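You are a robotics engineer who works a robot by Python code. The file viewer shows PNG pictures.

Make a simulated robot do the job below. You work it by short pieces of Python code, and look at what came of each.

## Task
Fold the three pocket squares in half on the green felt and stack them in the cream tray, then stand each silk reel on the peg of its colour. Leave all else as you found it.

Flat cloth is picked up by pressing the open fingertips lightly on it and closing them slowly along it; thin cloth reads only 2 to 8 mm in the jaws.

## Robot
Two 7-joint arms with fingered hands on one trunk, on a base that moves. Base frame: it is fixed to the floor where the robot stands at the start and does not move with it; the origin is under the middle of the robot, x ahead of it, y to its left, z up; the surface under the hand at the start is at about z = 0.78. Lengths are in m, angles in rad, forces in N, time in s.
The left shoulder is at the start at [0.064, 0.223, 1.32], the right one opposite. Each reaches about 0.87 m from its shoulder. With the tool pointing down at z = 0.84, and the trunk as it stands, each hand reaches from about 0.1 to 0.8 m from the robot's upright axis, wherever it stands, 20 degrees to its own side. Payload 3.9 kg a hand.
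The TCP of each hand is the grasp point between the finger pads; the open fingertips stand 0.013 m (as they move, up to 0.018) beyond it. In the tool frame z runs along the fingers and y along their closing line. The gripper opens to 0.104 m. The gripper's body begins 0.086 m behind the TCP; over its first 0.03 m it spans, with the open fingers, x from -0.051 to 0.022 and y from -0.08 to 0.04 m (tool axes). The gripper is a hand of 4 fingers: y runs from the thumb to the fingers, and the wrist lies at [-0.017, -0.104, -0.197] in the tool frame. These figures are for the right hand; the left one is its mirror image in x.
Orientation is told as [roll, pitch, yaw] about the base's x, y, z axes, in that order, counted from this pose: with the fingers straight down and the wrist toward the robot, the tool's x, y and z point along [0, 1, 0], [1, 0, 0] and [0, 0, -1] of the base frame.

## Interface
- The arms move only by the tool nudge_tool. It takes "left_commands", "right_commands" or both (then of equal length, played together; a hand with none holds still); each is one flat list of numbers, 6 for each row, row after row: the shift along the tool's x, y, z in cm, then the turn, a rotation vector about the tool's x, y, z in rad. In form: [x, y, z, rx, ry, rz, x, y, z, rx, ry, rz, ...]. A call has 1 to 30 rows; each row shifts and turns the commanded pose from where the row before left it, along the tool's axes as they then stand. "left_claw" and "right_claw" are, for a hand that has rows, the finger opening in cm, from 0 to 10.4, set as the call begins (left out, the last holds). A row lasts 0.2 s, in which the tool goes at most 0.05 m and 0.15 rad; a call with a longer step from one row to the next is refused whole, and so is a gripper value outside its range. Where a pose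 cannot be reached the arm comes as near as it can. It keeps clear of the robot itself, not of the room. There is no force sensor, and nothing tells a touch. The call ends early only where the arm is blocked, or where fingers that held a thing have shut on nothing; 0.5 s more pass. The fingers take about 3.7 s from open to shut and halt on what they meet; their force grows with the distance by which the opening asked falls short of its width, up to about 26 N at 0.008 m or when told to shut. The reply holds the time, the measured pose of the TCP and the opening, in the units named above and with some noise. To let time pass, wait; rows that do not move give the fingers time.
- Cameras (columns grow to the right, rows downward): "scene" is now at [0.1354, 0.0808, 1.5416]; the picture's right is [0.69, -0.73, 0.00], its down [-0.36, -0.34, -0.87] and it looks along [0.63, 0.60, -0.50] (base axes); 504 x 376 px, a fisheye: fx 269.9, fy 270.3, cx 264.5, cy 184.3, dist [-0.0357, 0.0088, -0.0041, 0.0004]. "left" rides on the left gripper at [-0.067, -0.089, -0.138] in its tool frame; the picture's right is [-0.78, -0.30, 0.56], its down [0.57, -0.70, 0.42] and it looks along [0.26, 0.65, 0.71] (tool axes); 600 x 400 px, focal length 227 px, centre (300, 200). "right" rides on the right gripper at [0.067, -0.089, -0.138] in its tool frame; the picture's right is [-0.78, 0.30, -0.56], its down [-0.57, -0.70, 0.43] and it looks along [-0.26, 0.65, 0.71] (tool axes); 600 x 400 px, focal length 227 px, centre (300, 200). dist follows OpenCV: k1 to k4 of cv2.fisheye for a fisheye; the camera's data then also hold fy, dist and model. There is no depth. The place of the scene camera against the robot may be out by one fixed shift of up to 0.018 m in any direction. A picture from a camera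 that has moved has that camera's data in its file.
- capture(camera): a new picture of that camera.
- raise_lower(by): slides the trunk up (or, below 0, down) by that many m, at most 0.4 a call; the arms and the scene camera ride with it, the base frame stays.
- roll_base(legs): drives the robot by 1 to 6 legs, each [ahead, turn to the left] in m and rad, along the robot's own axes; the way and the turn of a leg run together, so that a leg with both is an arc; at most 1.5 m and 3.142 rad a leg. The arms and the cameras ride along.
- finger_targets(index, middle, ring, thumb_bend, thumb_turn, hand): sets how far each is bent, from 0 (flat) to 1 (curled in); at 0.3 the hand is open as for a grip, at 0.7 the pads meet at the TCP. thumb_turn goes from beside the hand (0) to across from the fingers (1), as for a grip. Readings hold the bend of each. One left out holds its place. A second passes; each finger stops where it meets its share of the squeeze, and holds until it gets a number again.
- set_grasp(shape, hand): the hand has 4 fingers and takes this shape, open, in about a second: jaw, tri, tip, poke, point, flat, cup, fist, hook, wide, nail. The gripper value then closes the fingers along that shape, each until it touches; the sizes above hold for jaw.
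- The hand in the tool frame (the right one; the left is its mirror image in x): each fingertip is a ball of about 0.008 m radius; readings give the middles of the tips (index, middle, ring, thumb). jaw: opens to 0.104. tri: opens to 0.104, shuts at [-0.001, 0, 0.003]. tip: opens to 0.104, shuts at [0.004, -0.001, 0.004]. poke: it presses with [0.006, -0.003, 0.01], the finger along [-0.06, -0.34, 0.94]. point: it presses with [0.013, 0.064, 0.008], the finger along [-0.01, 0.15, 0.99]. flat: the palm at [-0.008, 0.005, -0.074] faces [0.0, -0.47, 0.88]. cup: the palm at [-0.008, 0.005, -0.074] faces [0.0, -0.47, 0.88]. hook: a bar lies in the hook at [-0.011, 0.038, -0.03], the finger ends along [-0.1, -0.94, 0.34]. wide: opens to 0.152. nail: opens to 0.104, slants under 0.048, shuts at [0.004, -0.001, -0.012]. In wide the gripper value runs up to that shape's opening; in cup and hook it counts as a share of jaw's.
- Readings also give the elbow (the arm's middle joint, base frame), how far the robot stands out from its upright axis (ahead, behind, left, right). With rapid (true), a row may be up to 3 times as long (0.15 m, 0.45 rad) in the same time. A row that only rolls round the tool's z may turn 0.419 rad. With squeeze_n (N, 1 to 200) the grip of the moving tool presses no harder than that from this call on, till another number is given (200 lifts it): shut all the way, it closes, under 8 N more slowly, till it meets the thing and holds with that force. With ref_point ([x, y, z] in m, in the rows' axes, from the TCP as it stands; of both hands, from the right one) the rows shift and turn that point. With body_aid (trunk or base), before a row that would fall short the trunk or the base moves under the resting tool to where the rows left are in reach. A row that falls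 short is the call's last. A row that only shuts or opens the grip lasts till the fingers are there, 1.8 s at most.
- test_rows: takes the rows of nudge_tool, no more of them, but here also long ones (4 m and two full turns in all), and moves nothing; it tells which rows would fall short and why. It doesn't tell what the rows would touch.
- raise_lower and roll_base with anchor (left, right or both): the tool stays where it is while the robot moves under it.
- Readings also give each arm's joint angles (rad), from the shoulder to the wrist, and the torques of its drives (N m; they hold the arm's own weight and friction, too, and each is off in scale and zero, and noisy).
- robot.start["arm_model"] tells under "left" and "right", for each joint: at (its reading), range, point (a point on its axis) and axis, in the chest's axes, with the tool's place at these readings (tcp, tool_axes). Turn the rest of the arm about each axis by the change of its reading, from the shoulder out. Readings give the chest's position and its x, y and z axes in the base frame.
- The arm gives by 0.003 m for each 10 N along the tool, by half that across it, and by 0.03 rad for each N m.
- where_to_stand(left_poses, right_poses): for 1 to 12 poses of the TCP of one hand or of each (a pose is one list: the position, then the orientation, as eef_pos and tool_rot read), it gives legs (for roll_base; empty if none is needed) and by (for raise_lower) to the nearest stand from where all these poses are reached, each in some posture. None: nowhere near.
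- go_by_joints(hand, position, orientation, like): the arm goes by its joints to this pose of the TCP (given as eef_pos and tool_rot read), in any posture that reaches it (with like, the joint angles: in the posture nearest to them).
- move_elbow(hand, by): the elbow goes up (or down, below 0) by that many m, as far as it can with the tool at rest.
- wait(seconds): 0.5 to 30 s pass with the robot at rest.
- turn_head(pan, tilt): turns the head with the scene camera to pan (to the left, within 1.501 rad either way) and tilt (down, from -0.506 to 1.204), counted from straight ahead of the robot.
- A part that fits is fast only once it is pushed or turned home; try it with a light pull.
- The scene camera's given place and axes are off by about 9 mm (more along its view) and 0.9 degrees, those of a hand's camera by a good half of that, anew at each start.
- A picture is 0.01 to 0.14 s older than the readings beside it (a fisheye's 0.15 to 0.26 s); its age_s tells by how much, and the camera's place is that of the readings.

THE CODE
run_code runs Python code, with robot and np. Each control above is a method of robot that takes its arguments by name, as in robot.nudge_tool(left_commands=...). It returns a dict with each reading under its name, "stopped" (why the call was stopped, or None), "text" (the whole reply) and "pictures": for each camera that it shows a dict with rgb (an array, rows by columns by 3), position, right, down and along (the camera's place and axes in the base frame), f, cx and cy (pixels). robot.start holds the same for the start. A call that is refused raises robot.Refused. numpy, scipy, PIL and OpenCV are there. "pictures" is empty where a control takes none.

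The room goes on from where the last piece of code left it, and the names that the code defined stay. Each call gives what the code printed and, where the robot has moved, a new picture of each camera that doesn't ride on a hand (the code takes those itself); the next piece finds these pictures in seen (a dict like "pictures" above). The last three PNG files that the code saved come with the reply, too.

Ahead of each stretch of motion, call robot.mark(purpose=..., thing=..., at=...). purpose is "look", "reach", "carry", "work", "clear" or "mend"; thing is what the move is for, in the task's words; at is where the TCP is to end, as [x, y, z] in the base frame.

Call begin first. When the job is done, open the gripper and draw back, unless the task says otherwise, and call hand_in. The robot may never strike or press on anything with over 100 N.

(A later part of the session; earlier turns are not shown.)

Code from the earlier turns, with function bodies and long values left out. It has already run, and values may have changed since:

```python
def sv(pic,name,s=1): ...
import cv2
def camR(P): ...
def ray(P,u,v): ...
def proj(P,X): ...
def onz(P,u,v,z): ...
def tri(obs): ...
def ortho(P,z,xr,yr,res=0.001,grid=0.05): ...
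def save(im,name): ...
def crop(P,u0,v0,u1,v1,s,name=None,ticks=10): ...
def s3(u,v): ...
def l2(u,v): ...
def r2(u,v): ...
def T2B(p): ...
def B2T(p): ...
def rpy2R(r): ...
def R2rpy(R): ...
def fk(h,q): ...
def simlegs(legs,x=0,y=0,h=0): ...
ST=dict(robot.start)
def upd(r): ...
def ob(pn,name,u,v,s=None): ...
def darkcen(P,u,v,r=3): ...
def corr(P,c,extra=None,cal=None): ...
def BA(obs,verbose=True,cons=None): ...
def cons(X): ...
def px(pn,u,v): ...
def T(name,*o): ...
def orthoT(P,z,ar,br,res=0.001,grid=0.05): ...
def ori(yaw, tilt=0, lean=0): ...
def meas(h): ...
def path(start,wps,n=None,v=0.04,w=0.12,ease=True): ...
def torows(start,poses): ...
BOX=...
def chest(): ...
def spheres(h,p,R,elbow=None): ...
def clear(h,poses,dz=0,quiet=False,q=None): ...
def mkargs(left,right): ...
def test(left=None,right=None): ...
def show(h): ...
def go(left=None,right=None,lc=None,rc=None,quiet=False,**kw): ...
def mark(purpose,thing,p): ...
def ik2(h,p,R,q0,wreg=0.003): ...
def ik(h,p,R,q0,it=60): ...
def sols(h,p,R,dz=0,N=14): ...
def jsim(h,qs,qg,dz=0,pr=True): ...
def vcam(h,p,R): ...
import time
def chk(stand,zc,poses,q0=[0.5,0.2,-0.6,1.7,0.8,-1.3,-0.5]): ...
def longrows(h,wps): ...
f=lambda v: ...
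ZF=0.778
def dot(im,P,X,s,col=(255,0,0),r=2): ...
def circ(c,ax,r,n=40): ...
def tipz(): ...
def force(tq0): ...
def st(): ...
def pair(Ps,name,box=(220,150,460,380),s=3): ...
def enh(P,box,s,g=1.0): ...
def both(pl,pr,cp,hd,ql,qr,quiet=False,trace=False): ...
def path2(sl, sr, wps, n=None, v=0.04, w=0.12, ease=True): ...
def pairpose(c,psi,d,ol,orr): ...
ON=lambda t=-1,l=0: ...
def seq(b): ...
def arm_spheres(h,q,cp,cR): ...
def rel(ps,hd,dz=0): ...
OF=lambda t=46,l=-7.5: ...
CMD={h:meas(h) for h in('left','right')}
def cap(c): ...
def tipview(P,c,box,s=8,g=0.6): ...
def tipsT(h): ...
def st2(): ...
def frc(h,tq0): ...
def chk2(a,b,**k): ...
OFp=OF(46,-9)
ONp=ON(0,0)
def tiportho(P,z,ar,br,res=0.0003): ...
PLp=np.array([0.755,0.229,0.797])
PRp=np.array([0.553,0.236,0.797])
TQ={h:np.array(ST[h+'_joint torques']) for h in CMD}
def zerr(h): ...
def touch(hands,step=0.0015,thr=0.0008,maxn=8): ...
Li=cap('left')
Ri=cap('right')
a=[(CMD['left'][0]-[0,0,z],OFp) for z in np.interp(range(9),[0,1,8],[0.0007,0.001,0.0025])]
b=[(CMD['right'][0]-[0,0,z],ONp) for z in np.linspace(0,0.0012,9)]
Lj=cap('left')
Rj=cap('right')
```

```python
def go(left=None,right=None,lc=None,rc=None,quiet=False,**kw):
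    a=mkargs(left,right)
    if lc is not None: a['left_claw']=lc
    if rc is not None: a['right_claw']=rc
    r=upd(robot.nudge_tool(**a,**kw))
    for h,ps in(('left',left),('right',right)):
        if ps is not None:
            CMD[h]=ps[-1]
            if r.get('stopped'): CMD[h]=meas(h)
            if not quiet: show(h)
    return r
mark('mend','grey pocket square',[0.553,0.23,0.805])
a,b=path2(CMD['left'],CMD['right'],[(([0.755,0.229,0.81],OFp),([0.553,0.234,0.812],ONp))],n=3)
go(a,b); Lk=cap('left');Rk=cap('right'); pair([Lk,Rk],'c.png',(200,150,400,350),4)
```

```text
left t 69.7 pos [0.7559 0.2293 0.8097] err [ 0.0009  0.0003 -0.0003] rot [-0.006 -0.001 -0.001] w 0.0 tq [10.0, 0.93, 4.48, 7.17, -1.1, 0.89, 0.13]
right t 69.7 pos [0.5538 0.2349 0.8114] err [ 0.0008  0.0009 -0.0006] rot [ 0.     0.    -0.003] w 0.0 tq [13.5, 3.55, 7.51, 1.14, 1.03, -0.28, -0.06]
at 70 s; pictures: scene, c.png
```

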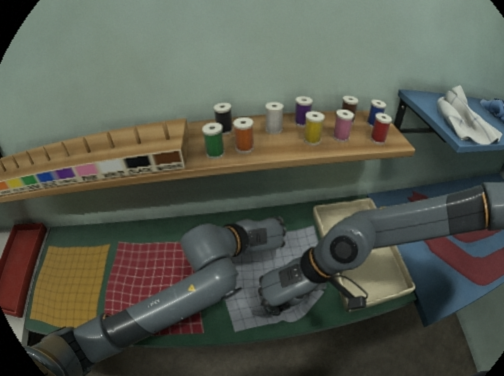

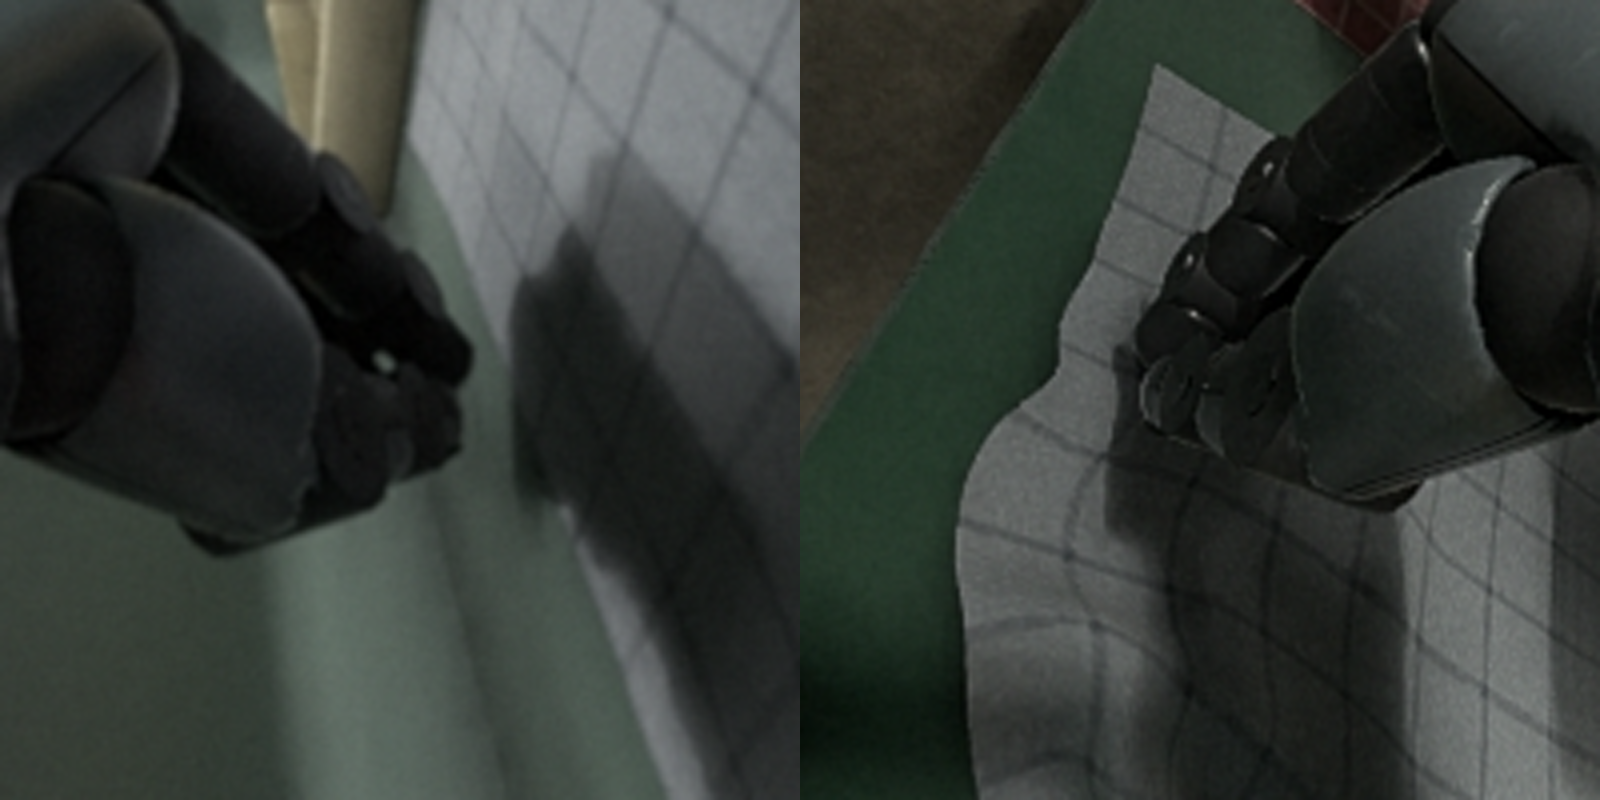

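```python
a,b=path2(CMD['left'],CMD['right'],[(([0.755,0.229,0.806],OFp),([0.553,0.222,0.806],ONp))],n=3)
go(a,b,lc=8.0,rc=7.0); robot.wait(seconds=1.5); upd(robot.wait(seconds=0.5)); st2()
Lk=cap('left');Rk=cap('right')
im=tiportho(Rk,ZF+.002,(0.49,0.65),(0.12,0.37),0.0002); save((255*(im/255.)**0.6).astype(np.uint8),'o.png'); sv(Rk,'r1.png',2)
```

```text
left t 70.8 pos [0.7562 0.2286 0.8057] err [ 0.0012 -0.0004 -0.0003] rot [-0.006 -0.001 -0.001] w 0.079 tq [9.67, -0.21, 4.43, 7.02, -1.12, 0.87, 0.11]
right t 70.8 pos [0.5543 0.222  0.8047] err [ 0.0013 -0.     -0.0013] rot [0.    0.    0.004] w 0.0706 tq [14.11, 3.39, 7.19, 1.25, 0.95, -0.27, -0.04]
   left tips [[-0.0106, 0.0467, 0.0039], [0.0114, 0.0488, 0.0033], [0.0014, -0.0484, 0.0024]] z [0.8008 0.8173 0.8355 0.7997] [0.39, 0.39, 0.39, 0.39, 0.99]
   right tips [[0.0114, 0.0415, 0.0036], [-0.0106, 0.0431, 0.0043], [-0.0013, -0.0438, 0.0031]] z [0.8012 0.8005 0.8036 0.8017] [0.43, 0.43, 0.43, 0.41, 0.99]
at 73 s; pictures: scene, o.png, r1.png
```

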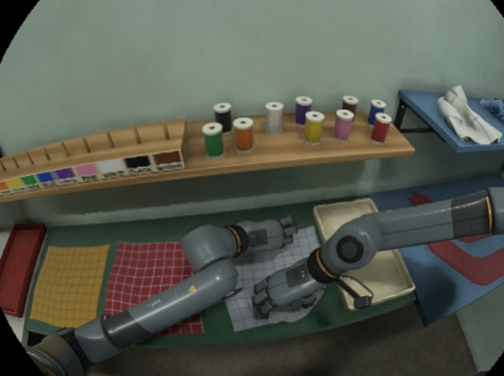

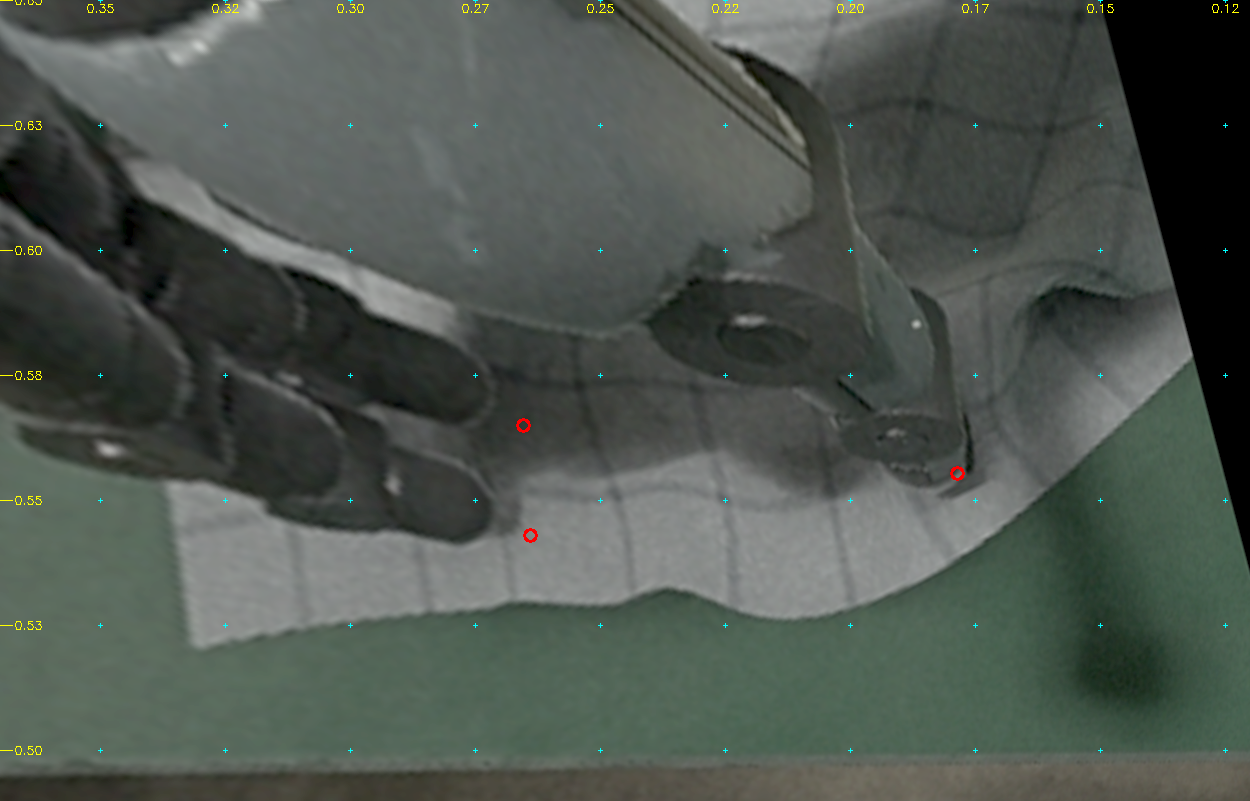

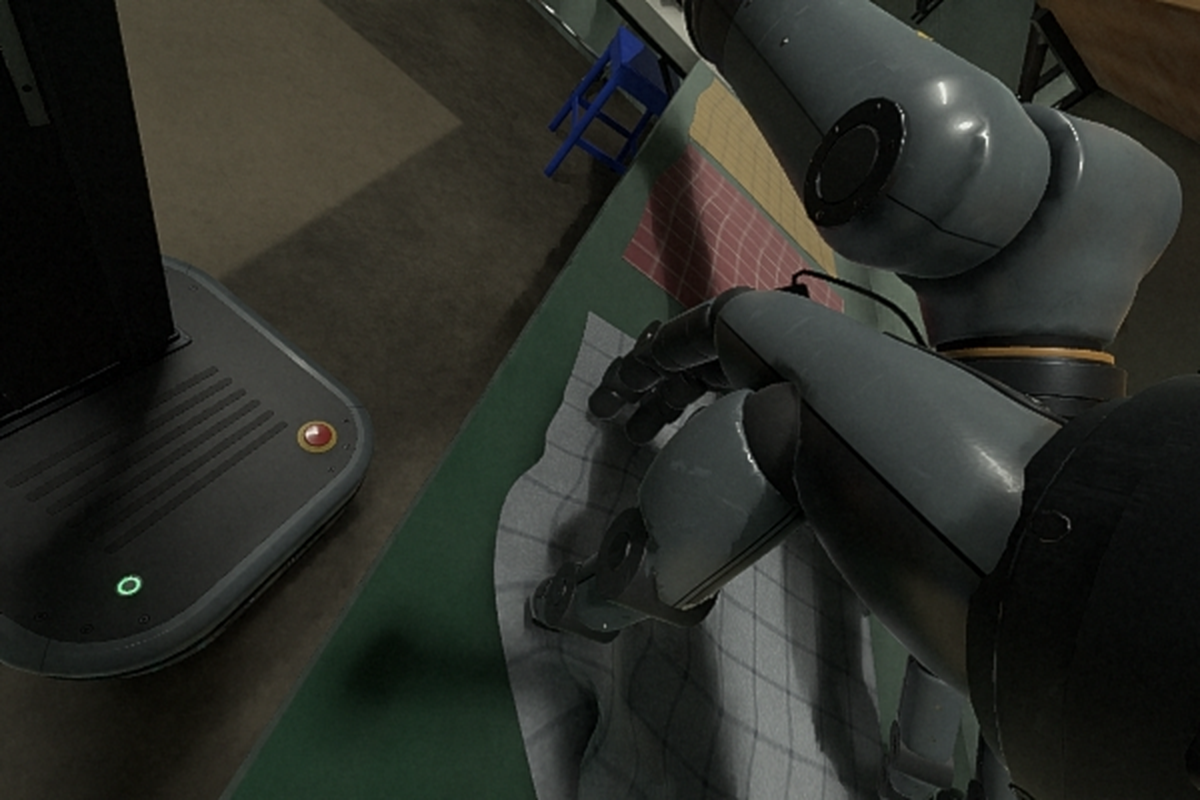

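```python
ONp=ON(-1,-1.5)
go(None,path(CMD['right'],[([0.557,0.225,0.7935],ONp)],n=3)); st2(); print(frc('right',TQ['right']))
mark('work','grey pocket square',[0.557,0.225,0.79])
go(None,[(np.array([0.557,0.225,0.7903]),ONp)],rc=0); st2(); print(frc('right',TQ['right']))
film=[]
for i in range(8):
    r=robot.capture(camera='right'); film.append(r['pictures']['right']); print(r['taken'],end=' | '); time.sleep(0.25)
upd(robot.wait(seconds=0.5)); show('right'); st2(); print(frc('right',TQ['right']))
def strip(Ps,box,s,name,g=0.65,cols=4):
    ims=[(255*(crop(P,*box,s,None,0)/255.)**g).astype(np.uint8) for P in Ps]
    while len(ims)%cols: ims.append(ims[0]*0)
    save(np.vstack([np.hstack(ims[i:i+cols]) for i in range(0,len(ims),cols)]),name)
strip(film,(230,160,360,350),3,'c.png')
```

```text
right t 73.9 pos [0.558  0.224  0.7943] err [ 0.001  -0.001   0.0008] rot [0.01  0.001 0.007] w 0.065 tq [12.57, 2.21, 6.02, 1.05, 0.52, -0.81, -0.22]
   left tips [[-0.0106, 0.0467, 0.0039], [0.0114, 0.0488, 0.0033], [0.0014, -0.0484, 0.0024]] z [0.8013 0.8178 0.836  0.8002] [0.39, 0.39, 0.39, 0.39, 0.99]
   right tips [[0.0107, 0.0369, 0.0042], [-0.0111, 0.0396, 0.0031], [0.0008, -0.0434, 0.0026]] z [0.7909 0.7916 0.7928 0.791 ] [0.48, 0.46, 0.48, 0.44, 0.99]
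[-1.1901 -4.0755  6.8378]
right t 74.6 pos [0.559  0.2244 0.7913] err [ 0.002  -0.0006  0.001 ] rot [0.012 0.    0.006] w 0.0352 tq [13.12, 4.2, 5.86, 0.12, 0.38, 0.0, -0.09]
   left tips [[-0.0106, 0.0467, 0.0039], [0.0114, 0.0488, 0.0033], [0.0014, -0.0484, 0.0024]] z [0.8004 0.8169 0.8351 0.7993] [0.39, 0.39, 0.39, 0.39, 0.99]
   right tips [[0.0081, 0.017, 0.0006], [-0.011, 0.0269, 0.0015], [0.0019, -0.0106, -0.0016]] z [0.7911 0.79   0.7899 0.7928] [0.65, 0.57, 0.52, 0.62, 1.0]
[-0.7343  1.426   3.6898]
 |  |  |  |  |  |  |  | right t 75.5 pos [0.5588 0.2267 0.7929] err [0.0018 0.0017 0.0026] rot [-0.004 -0.001  0.005] w 0.014 tq [11.25, 4.34, 3.81, 0.7, 0.05, 0.57, -0.18]
   left tips [[-0.0106, 0.0467, 0.0039], [0.0114, 0.0488, 0.0033], [0.0014, -0.0484, 0.0024]] z [0.8012 0.8177 0.8359 0.8001] [0.39, 0.39, 0.39, 0.39, 0.99]
   right tips [[0.0079, 0.0133, 0.0027], [-0.0107, 0.0126, 0.0032], [0.0031, -0.0012, -0.0023]] z [0.7907 0.7899 0.7914 0.7952] [0.67, 0.67, 0.67, 0.66, 1.0]
[2.3762 3.0526 6.1979]
at 76 s; pictures: scene, c.png
```

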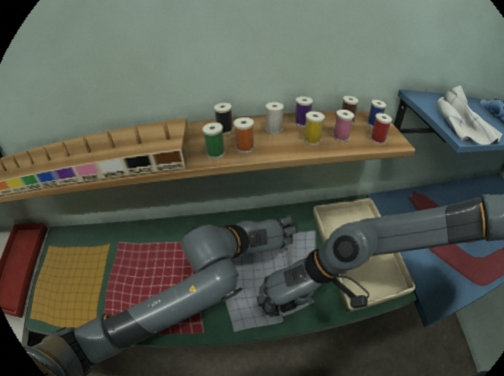

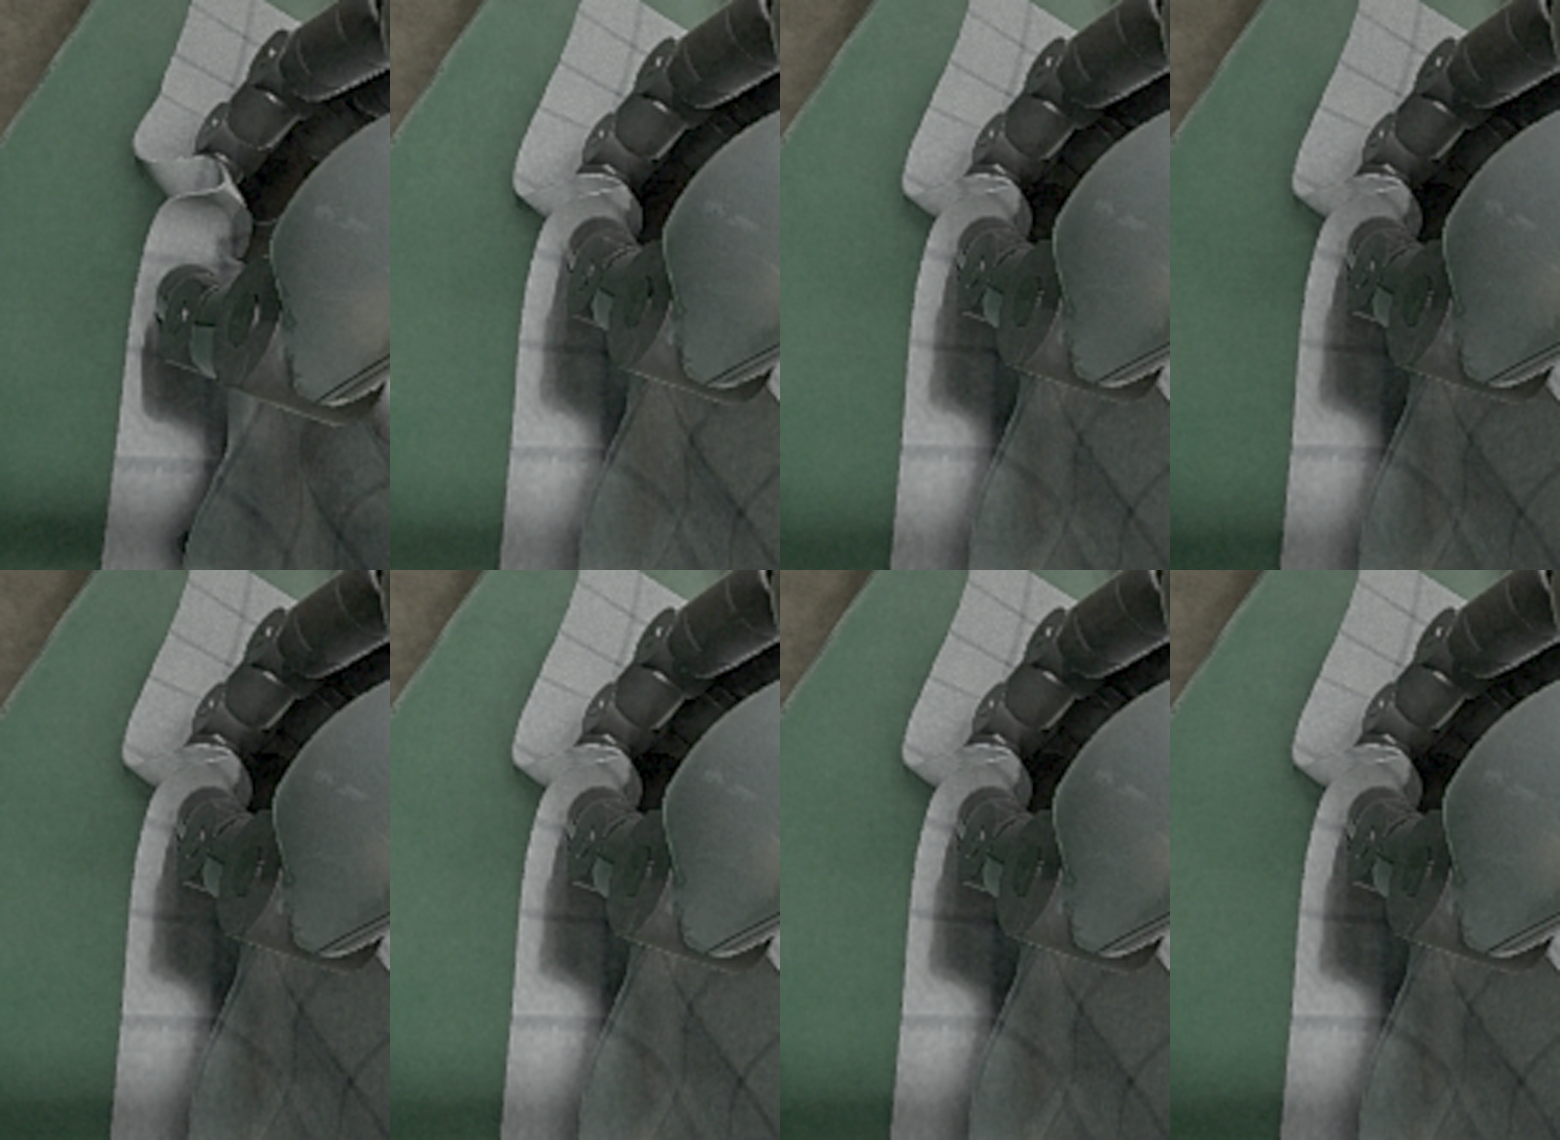

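```python
Ll=cap('left');Rl=cap('right'); Sl=cap('scene')
def gam(im,g=0.6): return (255*(im/255.)**g).astype(np.uint8)
save(gam(crop(Ll,0,0,600,400,2,None,0)),'l1.png'); save(gam(crop(Rl,150,100,600,400,3,None,0)),'r1.png')
save(gam(tiportho(Ll,ZF-0.001,(0.62,0.81),(0.08,0.36),0.00025)),'o.png')
```

```text
at 76 s; pictures: l1.png, r1.png, o.png
```

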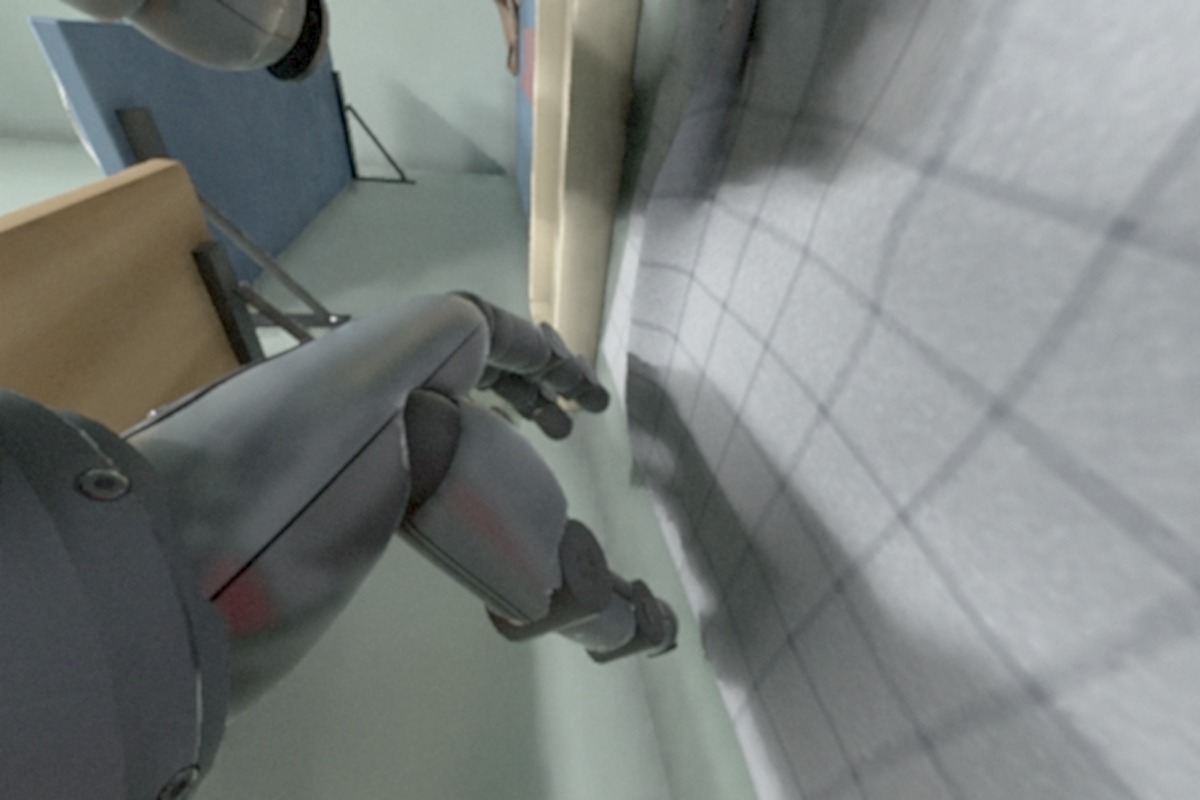

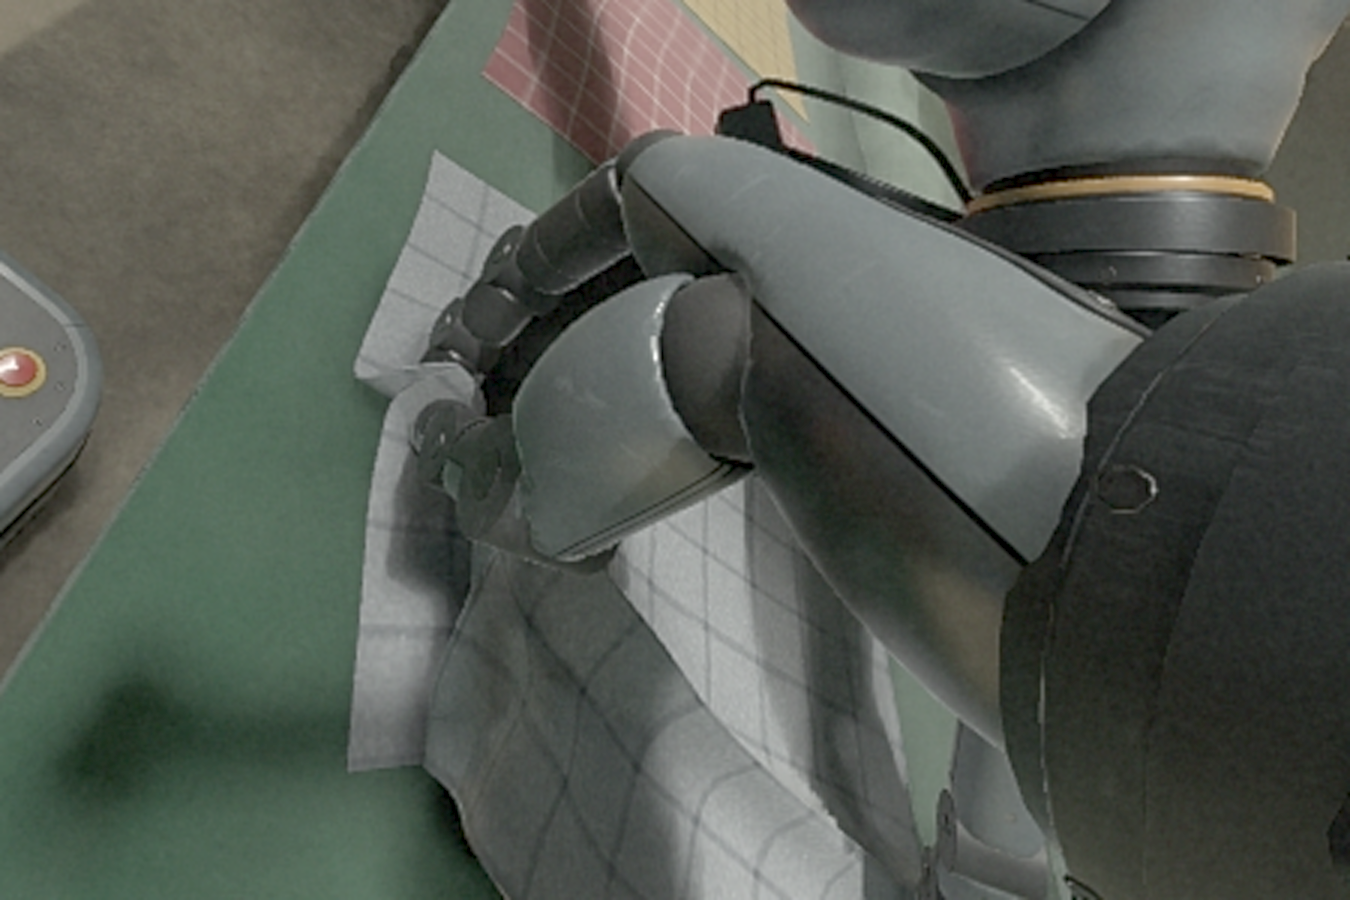

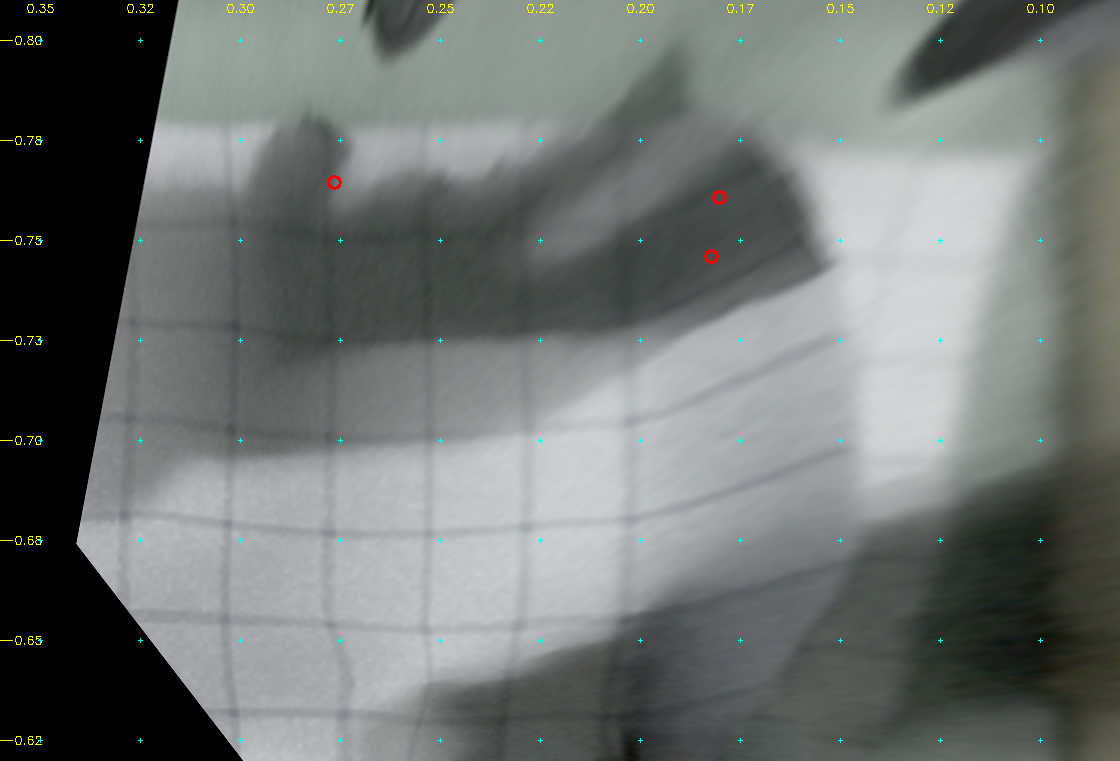

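```python
OFp=ori(-83.5,42,2.3)
t9=np.array([[-0.0112,0.052,0.0035],[0.001,-0.053,0.002]]); print((t9@OFp.T).round(4))
a=path(CMD['left'],[([0.757,0.228,0.803],OFp)],n=3); chk2(a,None)
mark('reach','grey pocket square',[0.757,0.228,0.79])
go(a,lc=9.0); st2()
TQ['left']=np.array(ST['left_joint torques'])
dz=0.788-tipsT('left')[0,2]; print(dz)
go(path(CMD['left'],[(CMD['left'][0]+[0,0,dz+0.0005],OFp)],n=3)); st2(); print(frc('left',TQ['left']))
film=[cap('left')]
mark('work','grey pocket square',[0.757,0.228,0.79])
go([(CMD['left'][0]-[0,0,0.004],OFp)],lc=0); st2(); print(frc('left',TQ['left']))
for i in range(3): film.append(cap('left')); time.sleep(0.25)
upd(robot.wait(seconds=0.6)); show('left'); st2(); print(frc('left',TQ['left'])); film[-1]=cap('left')
strip(film,(250,150,380,350),3,'c.png',0.55)
```

```text
[[-0.003  -0.053  -0.0045]
 [-0.001   0.0526 -0.0064]]
{'env': (0.079, 2, 'left', 'wrist', 'shelf'), 'pair': (0.029, 2, 'cam', 'kn'), 'ik': (0.0, 2, 'left'), 'marg': (0.5, 0, 'left', 4), 'swmin': (0.357, 0, 'right'), 'swmax': (0.406, 2, 'left')} 
   ql [ 0.19  0.47 -0.79  2.    0.14 -0.79 -0.51] qr [ 1.23  1.1  -1.75  1.98 -1.15  0.51  2.09]
left t 76.6 pos [0.7572 0.2286 0.8032] err [0.0002 0.0006 0.0002] rot [0.003 0.004 0.   ] w 0.0886 tq [9.21, -1.21, 3.22, 7.27, -1.18, 0.96, 0.11]
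   left tips [[-0.0122, 0.0523, 0.004], [0.0109, 0.0529, 0.0044], [0.0, -0.0537, 0.0025]] z [0.7975 0.8126 0.8305 0.7958] [0.36, 0.35, 0.36, 0.36, 0.98]
   right tips [[0.0085, 0.013, 0.0034], [-0.01, 0.013, 0.0035], [0.0028, -0.0023, -0.0013]] z [0.7913 0.7909 0.7926 0.7954] [0.65, 0.67, 0.7, 0.68, 1.0]
-0.009513404281059179
left t 77.5 pos [0.7573 0.2284 0.7951] err [0.0003 0.0004 0.0011] rot [0.002 0.005 0.002] w 0.0886 tq [9.42, -1.56, 2.83, 7.63, -1.02, 0.72, 0.19]
   left tips [[-0.0122, 0.0523, 0.004], [0.0109, 0.0529, 0.0044], [0.0, -0.0537, 0.0025]] z [0.7894 0.8045 0.8225 0.7877] [0.36, 0.35, 0.36, 0.36, 0.98]
   right tips [[0.0085, 0.013, 0.0034], [-0.0108, 0.0116, 0.0035], [0.0028, -0.0023, -0.0013]] z [0.7913 0.7909 0.7927 0.7955] [0.65, 0.67, 0.71, 0.69, 1.0]
[ 0.757   0.4388 -0.3706]
left t 78.2 pos [0.7569 0.2295 0.792 ] err [-0.0001  0.0015  0.002 ] rot [0.007 0.005 0.004] w 0.0742 tq [8.9, -1.16, 1.75, 6.16, -0.37, 0.77, 0.27]
   left tips [[-0.0109, 0.0425, 0.0041], [0.0109, 0.0456, 0.0044], [0.0031, -0.0507, 0.0023]] z [0.7859 0.8005 0.8188 0.7874] [0.43, 0.41, 0.41, 0.4, 1.0]
   right tips [[0.0085, 0.013, 0.0034], [-0.0108, 0.0116, 0.0035], [0.0028, -0.0023, -0.0013]] z [0.7913 0.7909 0.7927 0.7955] [0.65, 0.67, 0.71, 0.69, 1.0]
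[-1.3724  2.866   3.6049]
left t 78.8 pos [0.7573 0.2284 0.7926] err [0.0003 0.0004 0.0026] rot [0.005 0.007 0.004] w 0.0616 tq [7.72, -0.96, 2.12, 5.96, -0.47, 0.55, 0.3]
   left tips [[-0.0097, 0.0343, 0.0034], [0.0107, 0.0376, 0.0039], [0.0026, -0.0444, 0.0022]] z [0.787  0.8006 0.8179 0.7883] [0.49, 0.48, 0.48, 0.44, 1.0]
   right tips [[0.0085, 0.013, 0.0034], [-0.0108, 0.0116, 0.0035], [0.0028, -0.0023, -0.0013]] z [0.7913 0.7909 0.7927 0.7955] [0.65, 0.67, 0.71, 0.69, 1.0]
[0.3053 0.7677 3.3892]
at 79 s; pictures: scene, c.png
```

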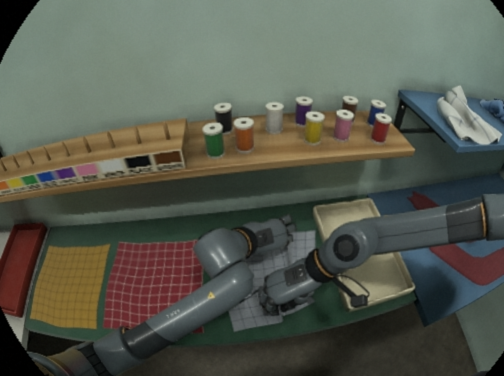

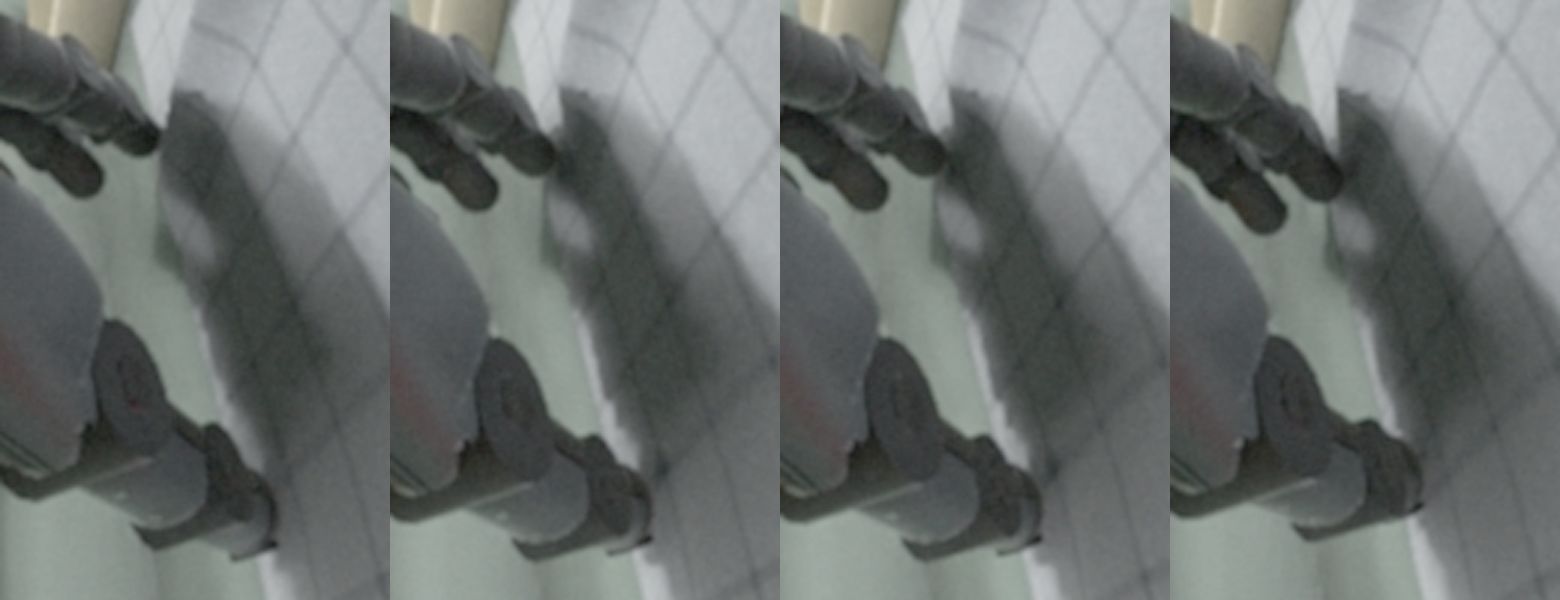

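```python
film=[cap('left')]
for i in range(4):
    upd(robot.wait(seconds=0.5)); print(ST['time'],ST['left_grip_width'],np.array(ST['left_fingertips'])[[0,1,3]].round(4).tolist(),tipsT('left')[[0,3],2],frc('left',TQ['left']).round(1)); film.append(cap('left'))
    if ST['left_grip_width']<0.016: break
strip(film,(250,150,380,350),3,'c.png',0.55,5)
```

```text
79.3 0.0502 [[-0.009, 0.0306, 0.0046], [0.0107, 0.0288, 0.0037], [0.002, -0.0389, 0.003]] [0.7868 0.7882] [ 1.3 -0.8  2.8]
79.8 0.0378 [[-0.0087, 0.0255, 0.0035], [0.0108, 0.0216, 0.0041], [0.0009, -0.033, 0.0027]] [0.7876 0.7884] [ 1.  -0.8  4.6]
80.3 0.022 [[-0.0087, 0.0205, 0.0047], [0.0102, 0.0138, 0.0038], [0.0006, -0.0243, 0.0032]] [0.7867 0.789 ] [-0.  -3.3  4.5]
80.8 0.006 [[-0.0081, 0.0153, 0.0045], [0.0113, 0.0055, 0.0038], [-0.0006, -0.0157, 0.0027]] [0.7873 0.7901] [ 0.6 -3.2  4.8]
at 81 s; pictures: scene, c.png
```

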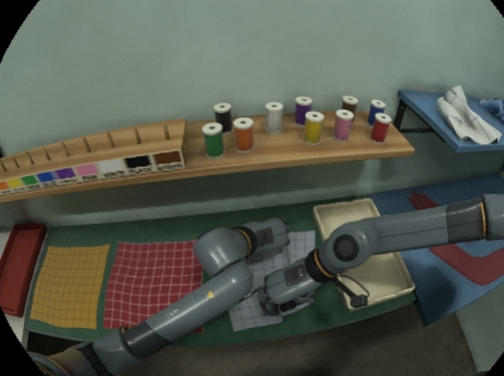

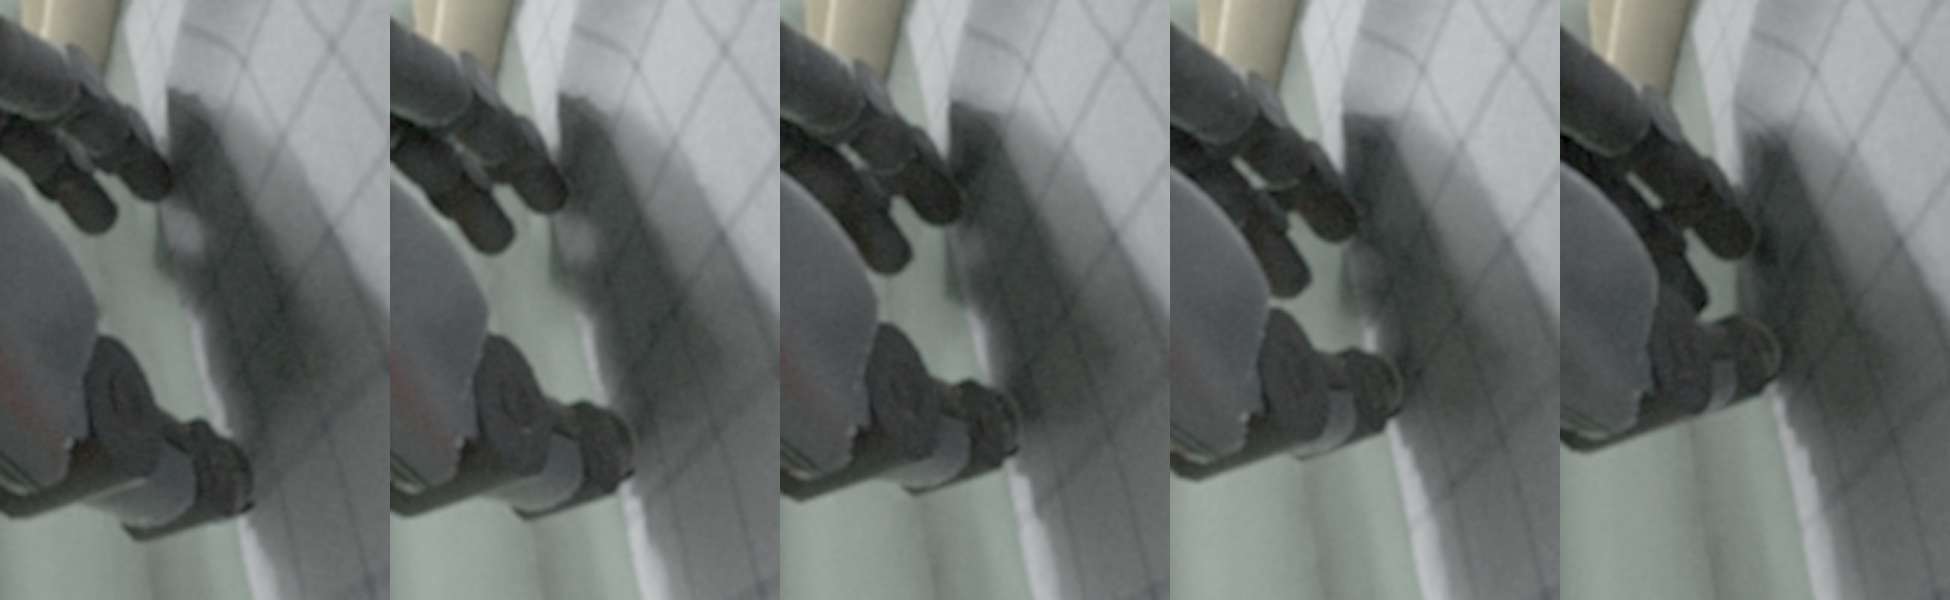

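```python
BOX['shelf']=([.707,-.063,1.051],[.87,.90,1.066])
OFu=ori(-90,1.0,1.0)
a=path(CMD['left'],[([0.757,0.228,0.801],ori(-84,38,2))],n=2)
a2=path(a[-1],[([0.754,0.228,0.800],ori(-88,15,1.5)),([0.752,0.228,0.798],OFu)],n=12)
chk2(a+a2,None); test(a+a2)
cp,cR=chest(); q=np.array(ST['left_joint angles'])
for p,R in a+a2: q,e=ik('left',cR.T@(p-cp),cR.T@R,q)
for c,r,n in arm_spheres('left',q,cp,cR): print(n,c.round(3),'top %.3f'%(c[2]+r))
# wrist size from the right camera's picture
P=Rl; im=gam(crop(P,380,0,600,220,5,None,0)).copy(); p,R,PP,A=fk('left',ST['left_joint angles']); W=cp+cR@PP[5]; ax=cR@A[5]
for d,col in ((-.035,(255,0,0)),(0,(0,255,0)),(.055,(0,255,255))):
    for u,v in proj(P,T2B(circ(W+ax*d,ax,0.038))): cv2.circle(im,(int((u-380+.5)*5),int((v+.5)*5)),2,col,-1)
save(im,'c.png')
```

```text
{'env': (0.001, 13, 'left', 'housing', 'shelf'), 'pair': (0.028, 1, 'cam', 'kn'), 'ik': (0.0, 13, 'left'), 'marg': (0.52, 1, 'left', 4), 'swmin': (0.357, 0, 'right'), 'swmax': (0.495, 13, 'left')} 
   ql [ 0.57  0.48 -0.65  1.74  1.08 -1.26 -0.57] qr [ 1.23  1.1  -1.75  1.98 -1.15  0.51  2.09]
every row is in reach
left fingertips at the last pose, as now bent (base frame): [[0.667, 0.394, 0.793], [0.683, 0.407, 0.794], [0.702, 0.412, 0.799], [0.667, 0.425, 0.795]]
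wrist [0.766 0.335 0.993] top 1.036
flange [0.766 0.302 0.95 ] top 0.986
cam [0.683 0.319 0.933] top 0.955
palm [0.765 0.27  0.91 ] top 0.944
palm2 [0.78  0.23  0.898] top 0.920
palm2 [0.747 0.23  0.898] top 0.920
kn [0.789 0.201 0.874] top 0.888
kn [0.739 0.201 0.873] top 0.887
thumbbase [0.751 0.274 0.862] top 0.884
palm3 [0.783 0.265 0.91 ] top 0.930
ring [0.784 0.204 0.829] top 0.841
index [0.741 0.204 0.828] top 0.840
housing [0.719 0.313 1.01 ] top 1.050
fore [0.689 0.353 1.   ] top 1.040
fore [0.661 0.392 0.991] top 1.033
fore [0.633 0.43  0.981] top 1.026
fore [0.605 0.469 0.972] top 1.018
fore [0.576 0.507 0.962] top 1.011
fore [0.548 0.545 0.953] top 1.004
fore [0.52  0.584 0.943] top 0.996
at 81 s; pictures: scene, c.png
```

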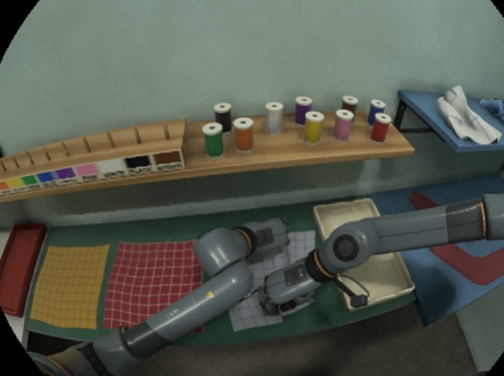

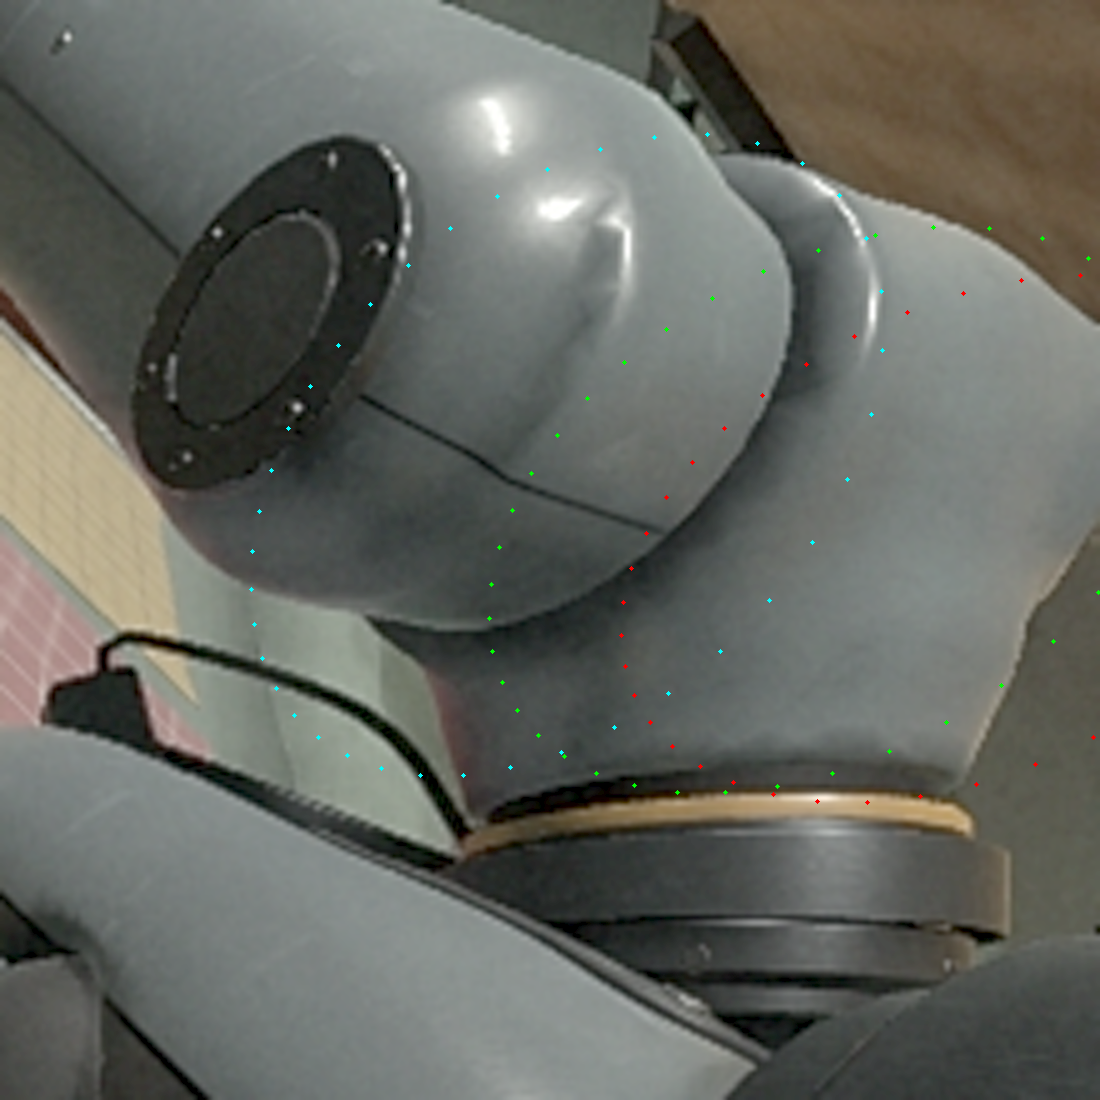

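```python
for o in ((-90,1,1.5),(-82,1,1.5),(-76,1,1.5),(-70,1,1.5),(-80,3,1.5)):
    R=ori(*o); q,e=ik('left',cR.T@(np.array([0.748,0.228,0.796])-cp),cR.T@R,q)
    S={n:(c,r) for c,r,n in arm_spheres('left',q,cp,cR)}
    out=[]
    for n in('wrist','housing'):
        c=S[n][0]; out.append((n,c.round(3).tolist(),round(float(np.hypot(max(0,.707-c[0]),1.051-c[2])-0.038),3)))
    print(o,out,(t9@R.T).round(4).tolist())
```

```text
(-90, 1, 1.5) [('wrist', [0.762, 0.337, 0.99], 0.023), ('housing', [0.715, 0.314, 1.008], 0.005)] [[-0.0112, -0.0521, -0.0023], [0.0011, 0.0529, -0.0034]]
(-82, 1, 1.5) [('wrist', [0.747, 0.338, 0.99], 0.023), ('housing', [0.699, 0.315, 1.003], 0.011)] [[-0.0038, -0.0531, -0.0022], [-0.0063, 0.0526, -0.0035]]
(-76, 1, 1.5) [('wrist', [0.736, 0.338, 0.99], 0.023), ('housing', [0.687, 0.314, 0.999], 0.018)] [[0.0017, -0.0532, -0.0021], [-0.0118, 0.0516, -0.0036]]
(-70, 1, 1.5) [('wrist', [0.725, 0.337, 0.99], 0.023), ('housing', [0.676, 0.311, 0.995], 0.026)] [[0.0073, -0.0528, -0.002], [-0.0171, 0.0501, -0.0036]]
(-80, 3, 1.5) [('wrist', [0.736, 0.338, 0.99], 0.023), ('housing', [0.688, 0.315, 0.999], 0.017)] [[-0.0019, -0.0532, -0.0022], [-0.008, 0.0523, -0.0038]]
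at 81 s; pictures: none, as the robot has not moved
```

```python
OFu=ori(-80,1.5,1.3)
mark('mend','grey pocket square',[0.748,0.228,0.797])
go(path(CMD['left'],[([0.756,0.228,0.803],ori(-83,38,2))],n=2))
a2=path(CMD['left'],[([0.751,0.228,0.802],ori(-81,15,1.5)),([0.748,0.228,0.7975],OFu)],n=14)
go(a2,lc=9.0); st2(); TQ['left']=np.array(ST['left_joint torques'])
Lm=cap('left'); save(gam(crop(Lm,150,100,600,400,3,None,0)),'l1.png')
save(gam(tiportho(Lm,ZF,(0.62,0.81),(0.08,0.36),0.00025)),'o.png')
```

```text
left t 82.3 pos [0.7568 0.2279 0.8027] err [ 0.0008 -0.0001 -0.0003] rot [-0.     0.     0.006] w 0.0 tq [10.8, -1.2, 3.73, 6.93, -1.06, 0.92, 0.08]
left t 85.5 pos [0.7488 0.2279 0.797 ] err [ 0.0008 -0.0001 -0.0005] rot [0.001 0.002 0.003] w 0.0914 tq [13.89, -0.33, 4.56, 6.24, -0.57, 0.7, 0.06]
   left tips [[-0.0112, 0.0482, 0.0057], [0.0108, 0.0528, 0.0041], [-0.0003, -0.0545, 0.0031]] z [0.7923 0.7945 0.7979 0.7925] [0.36, 0.35, 0.35, 0.36, 0.98]
   right tips [[0.0081, 0.0133, 0.004], [-0.0108, 0.0116, 0.0035], [0.0028, -0.0023, -0.0013]] z [0.7908 0.7909 0.7926 0.7955] [0.65, 0.67, 0.71, 0.69, 1.0]
at 85 s; pictures: scene, l1.png, o.png
```

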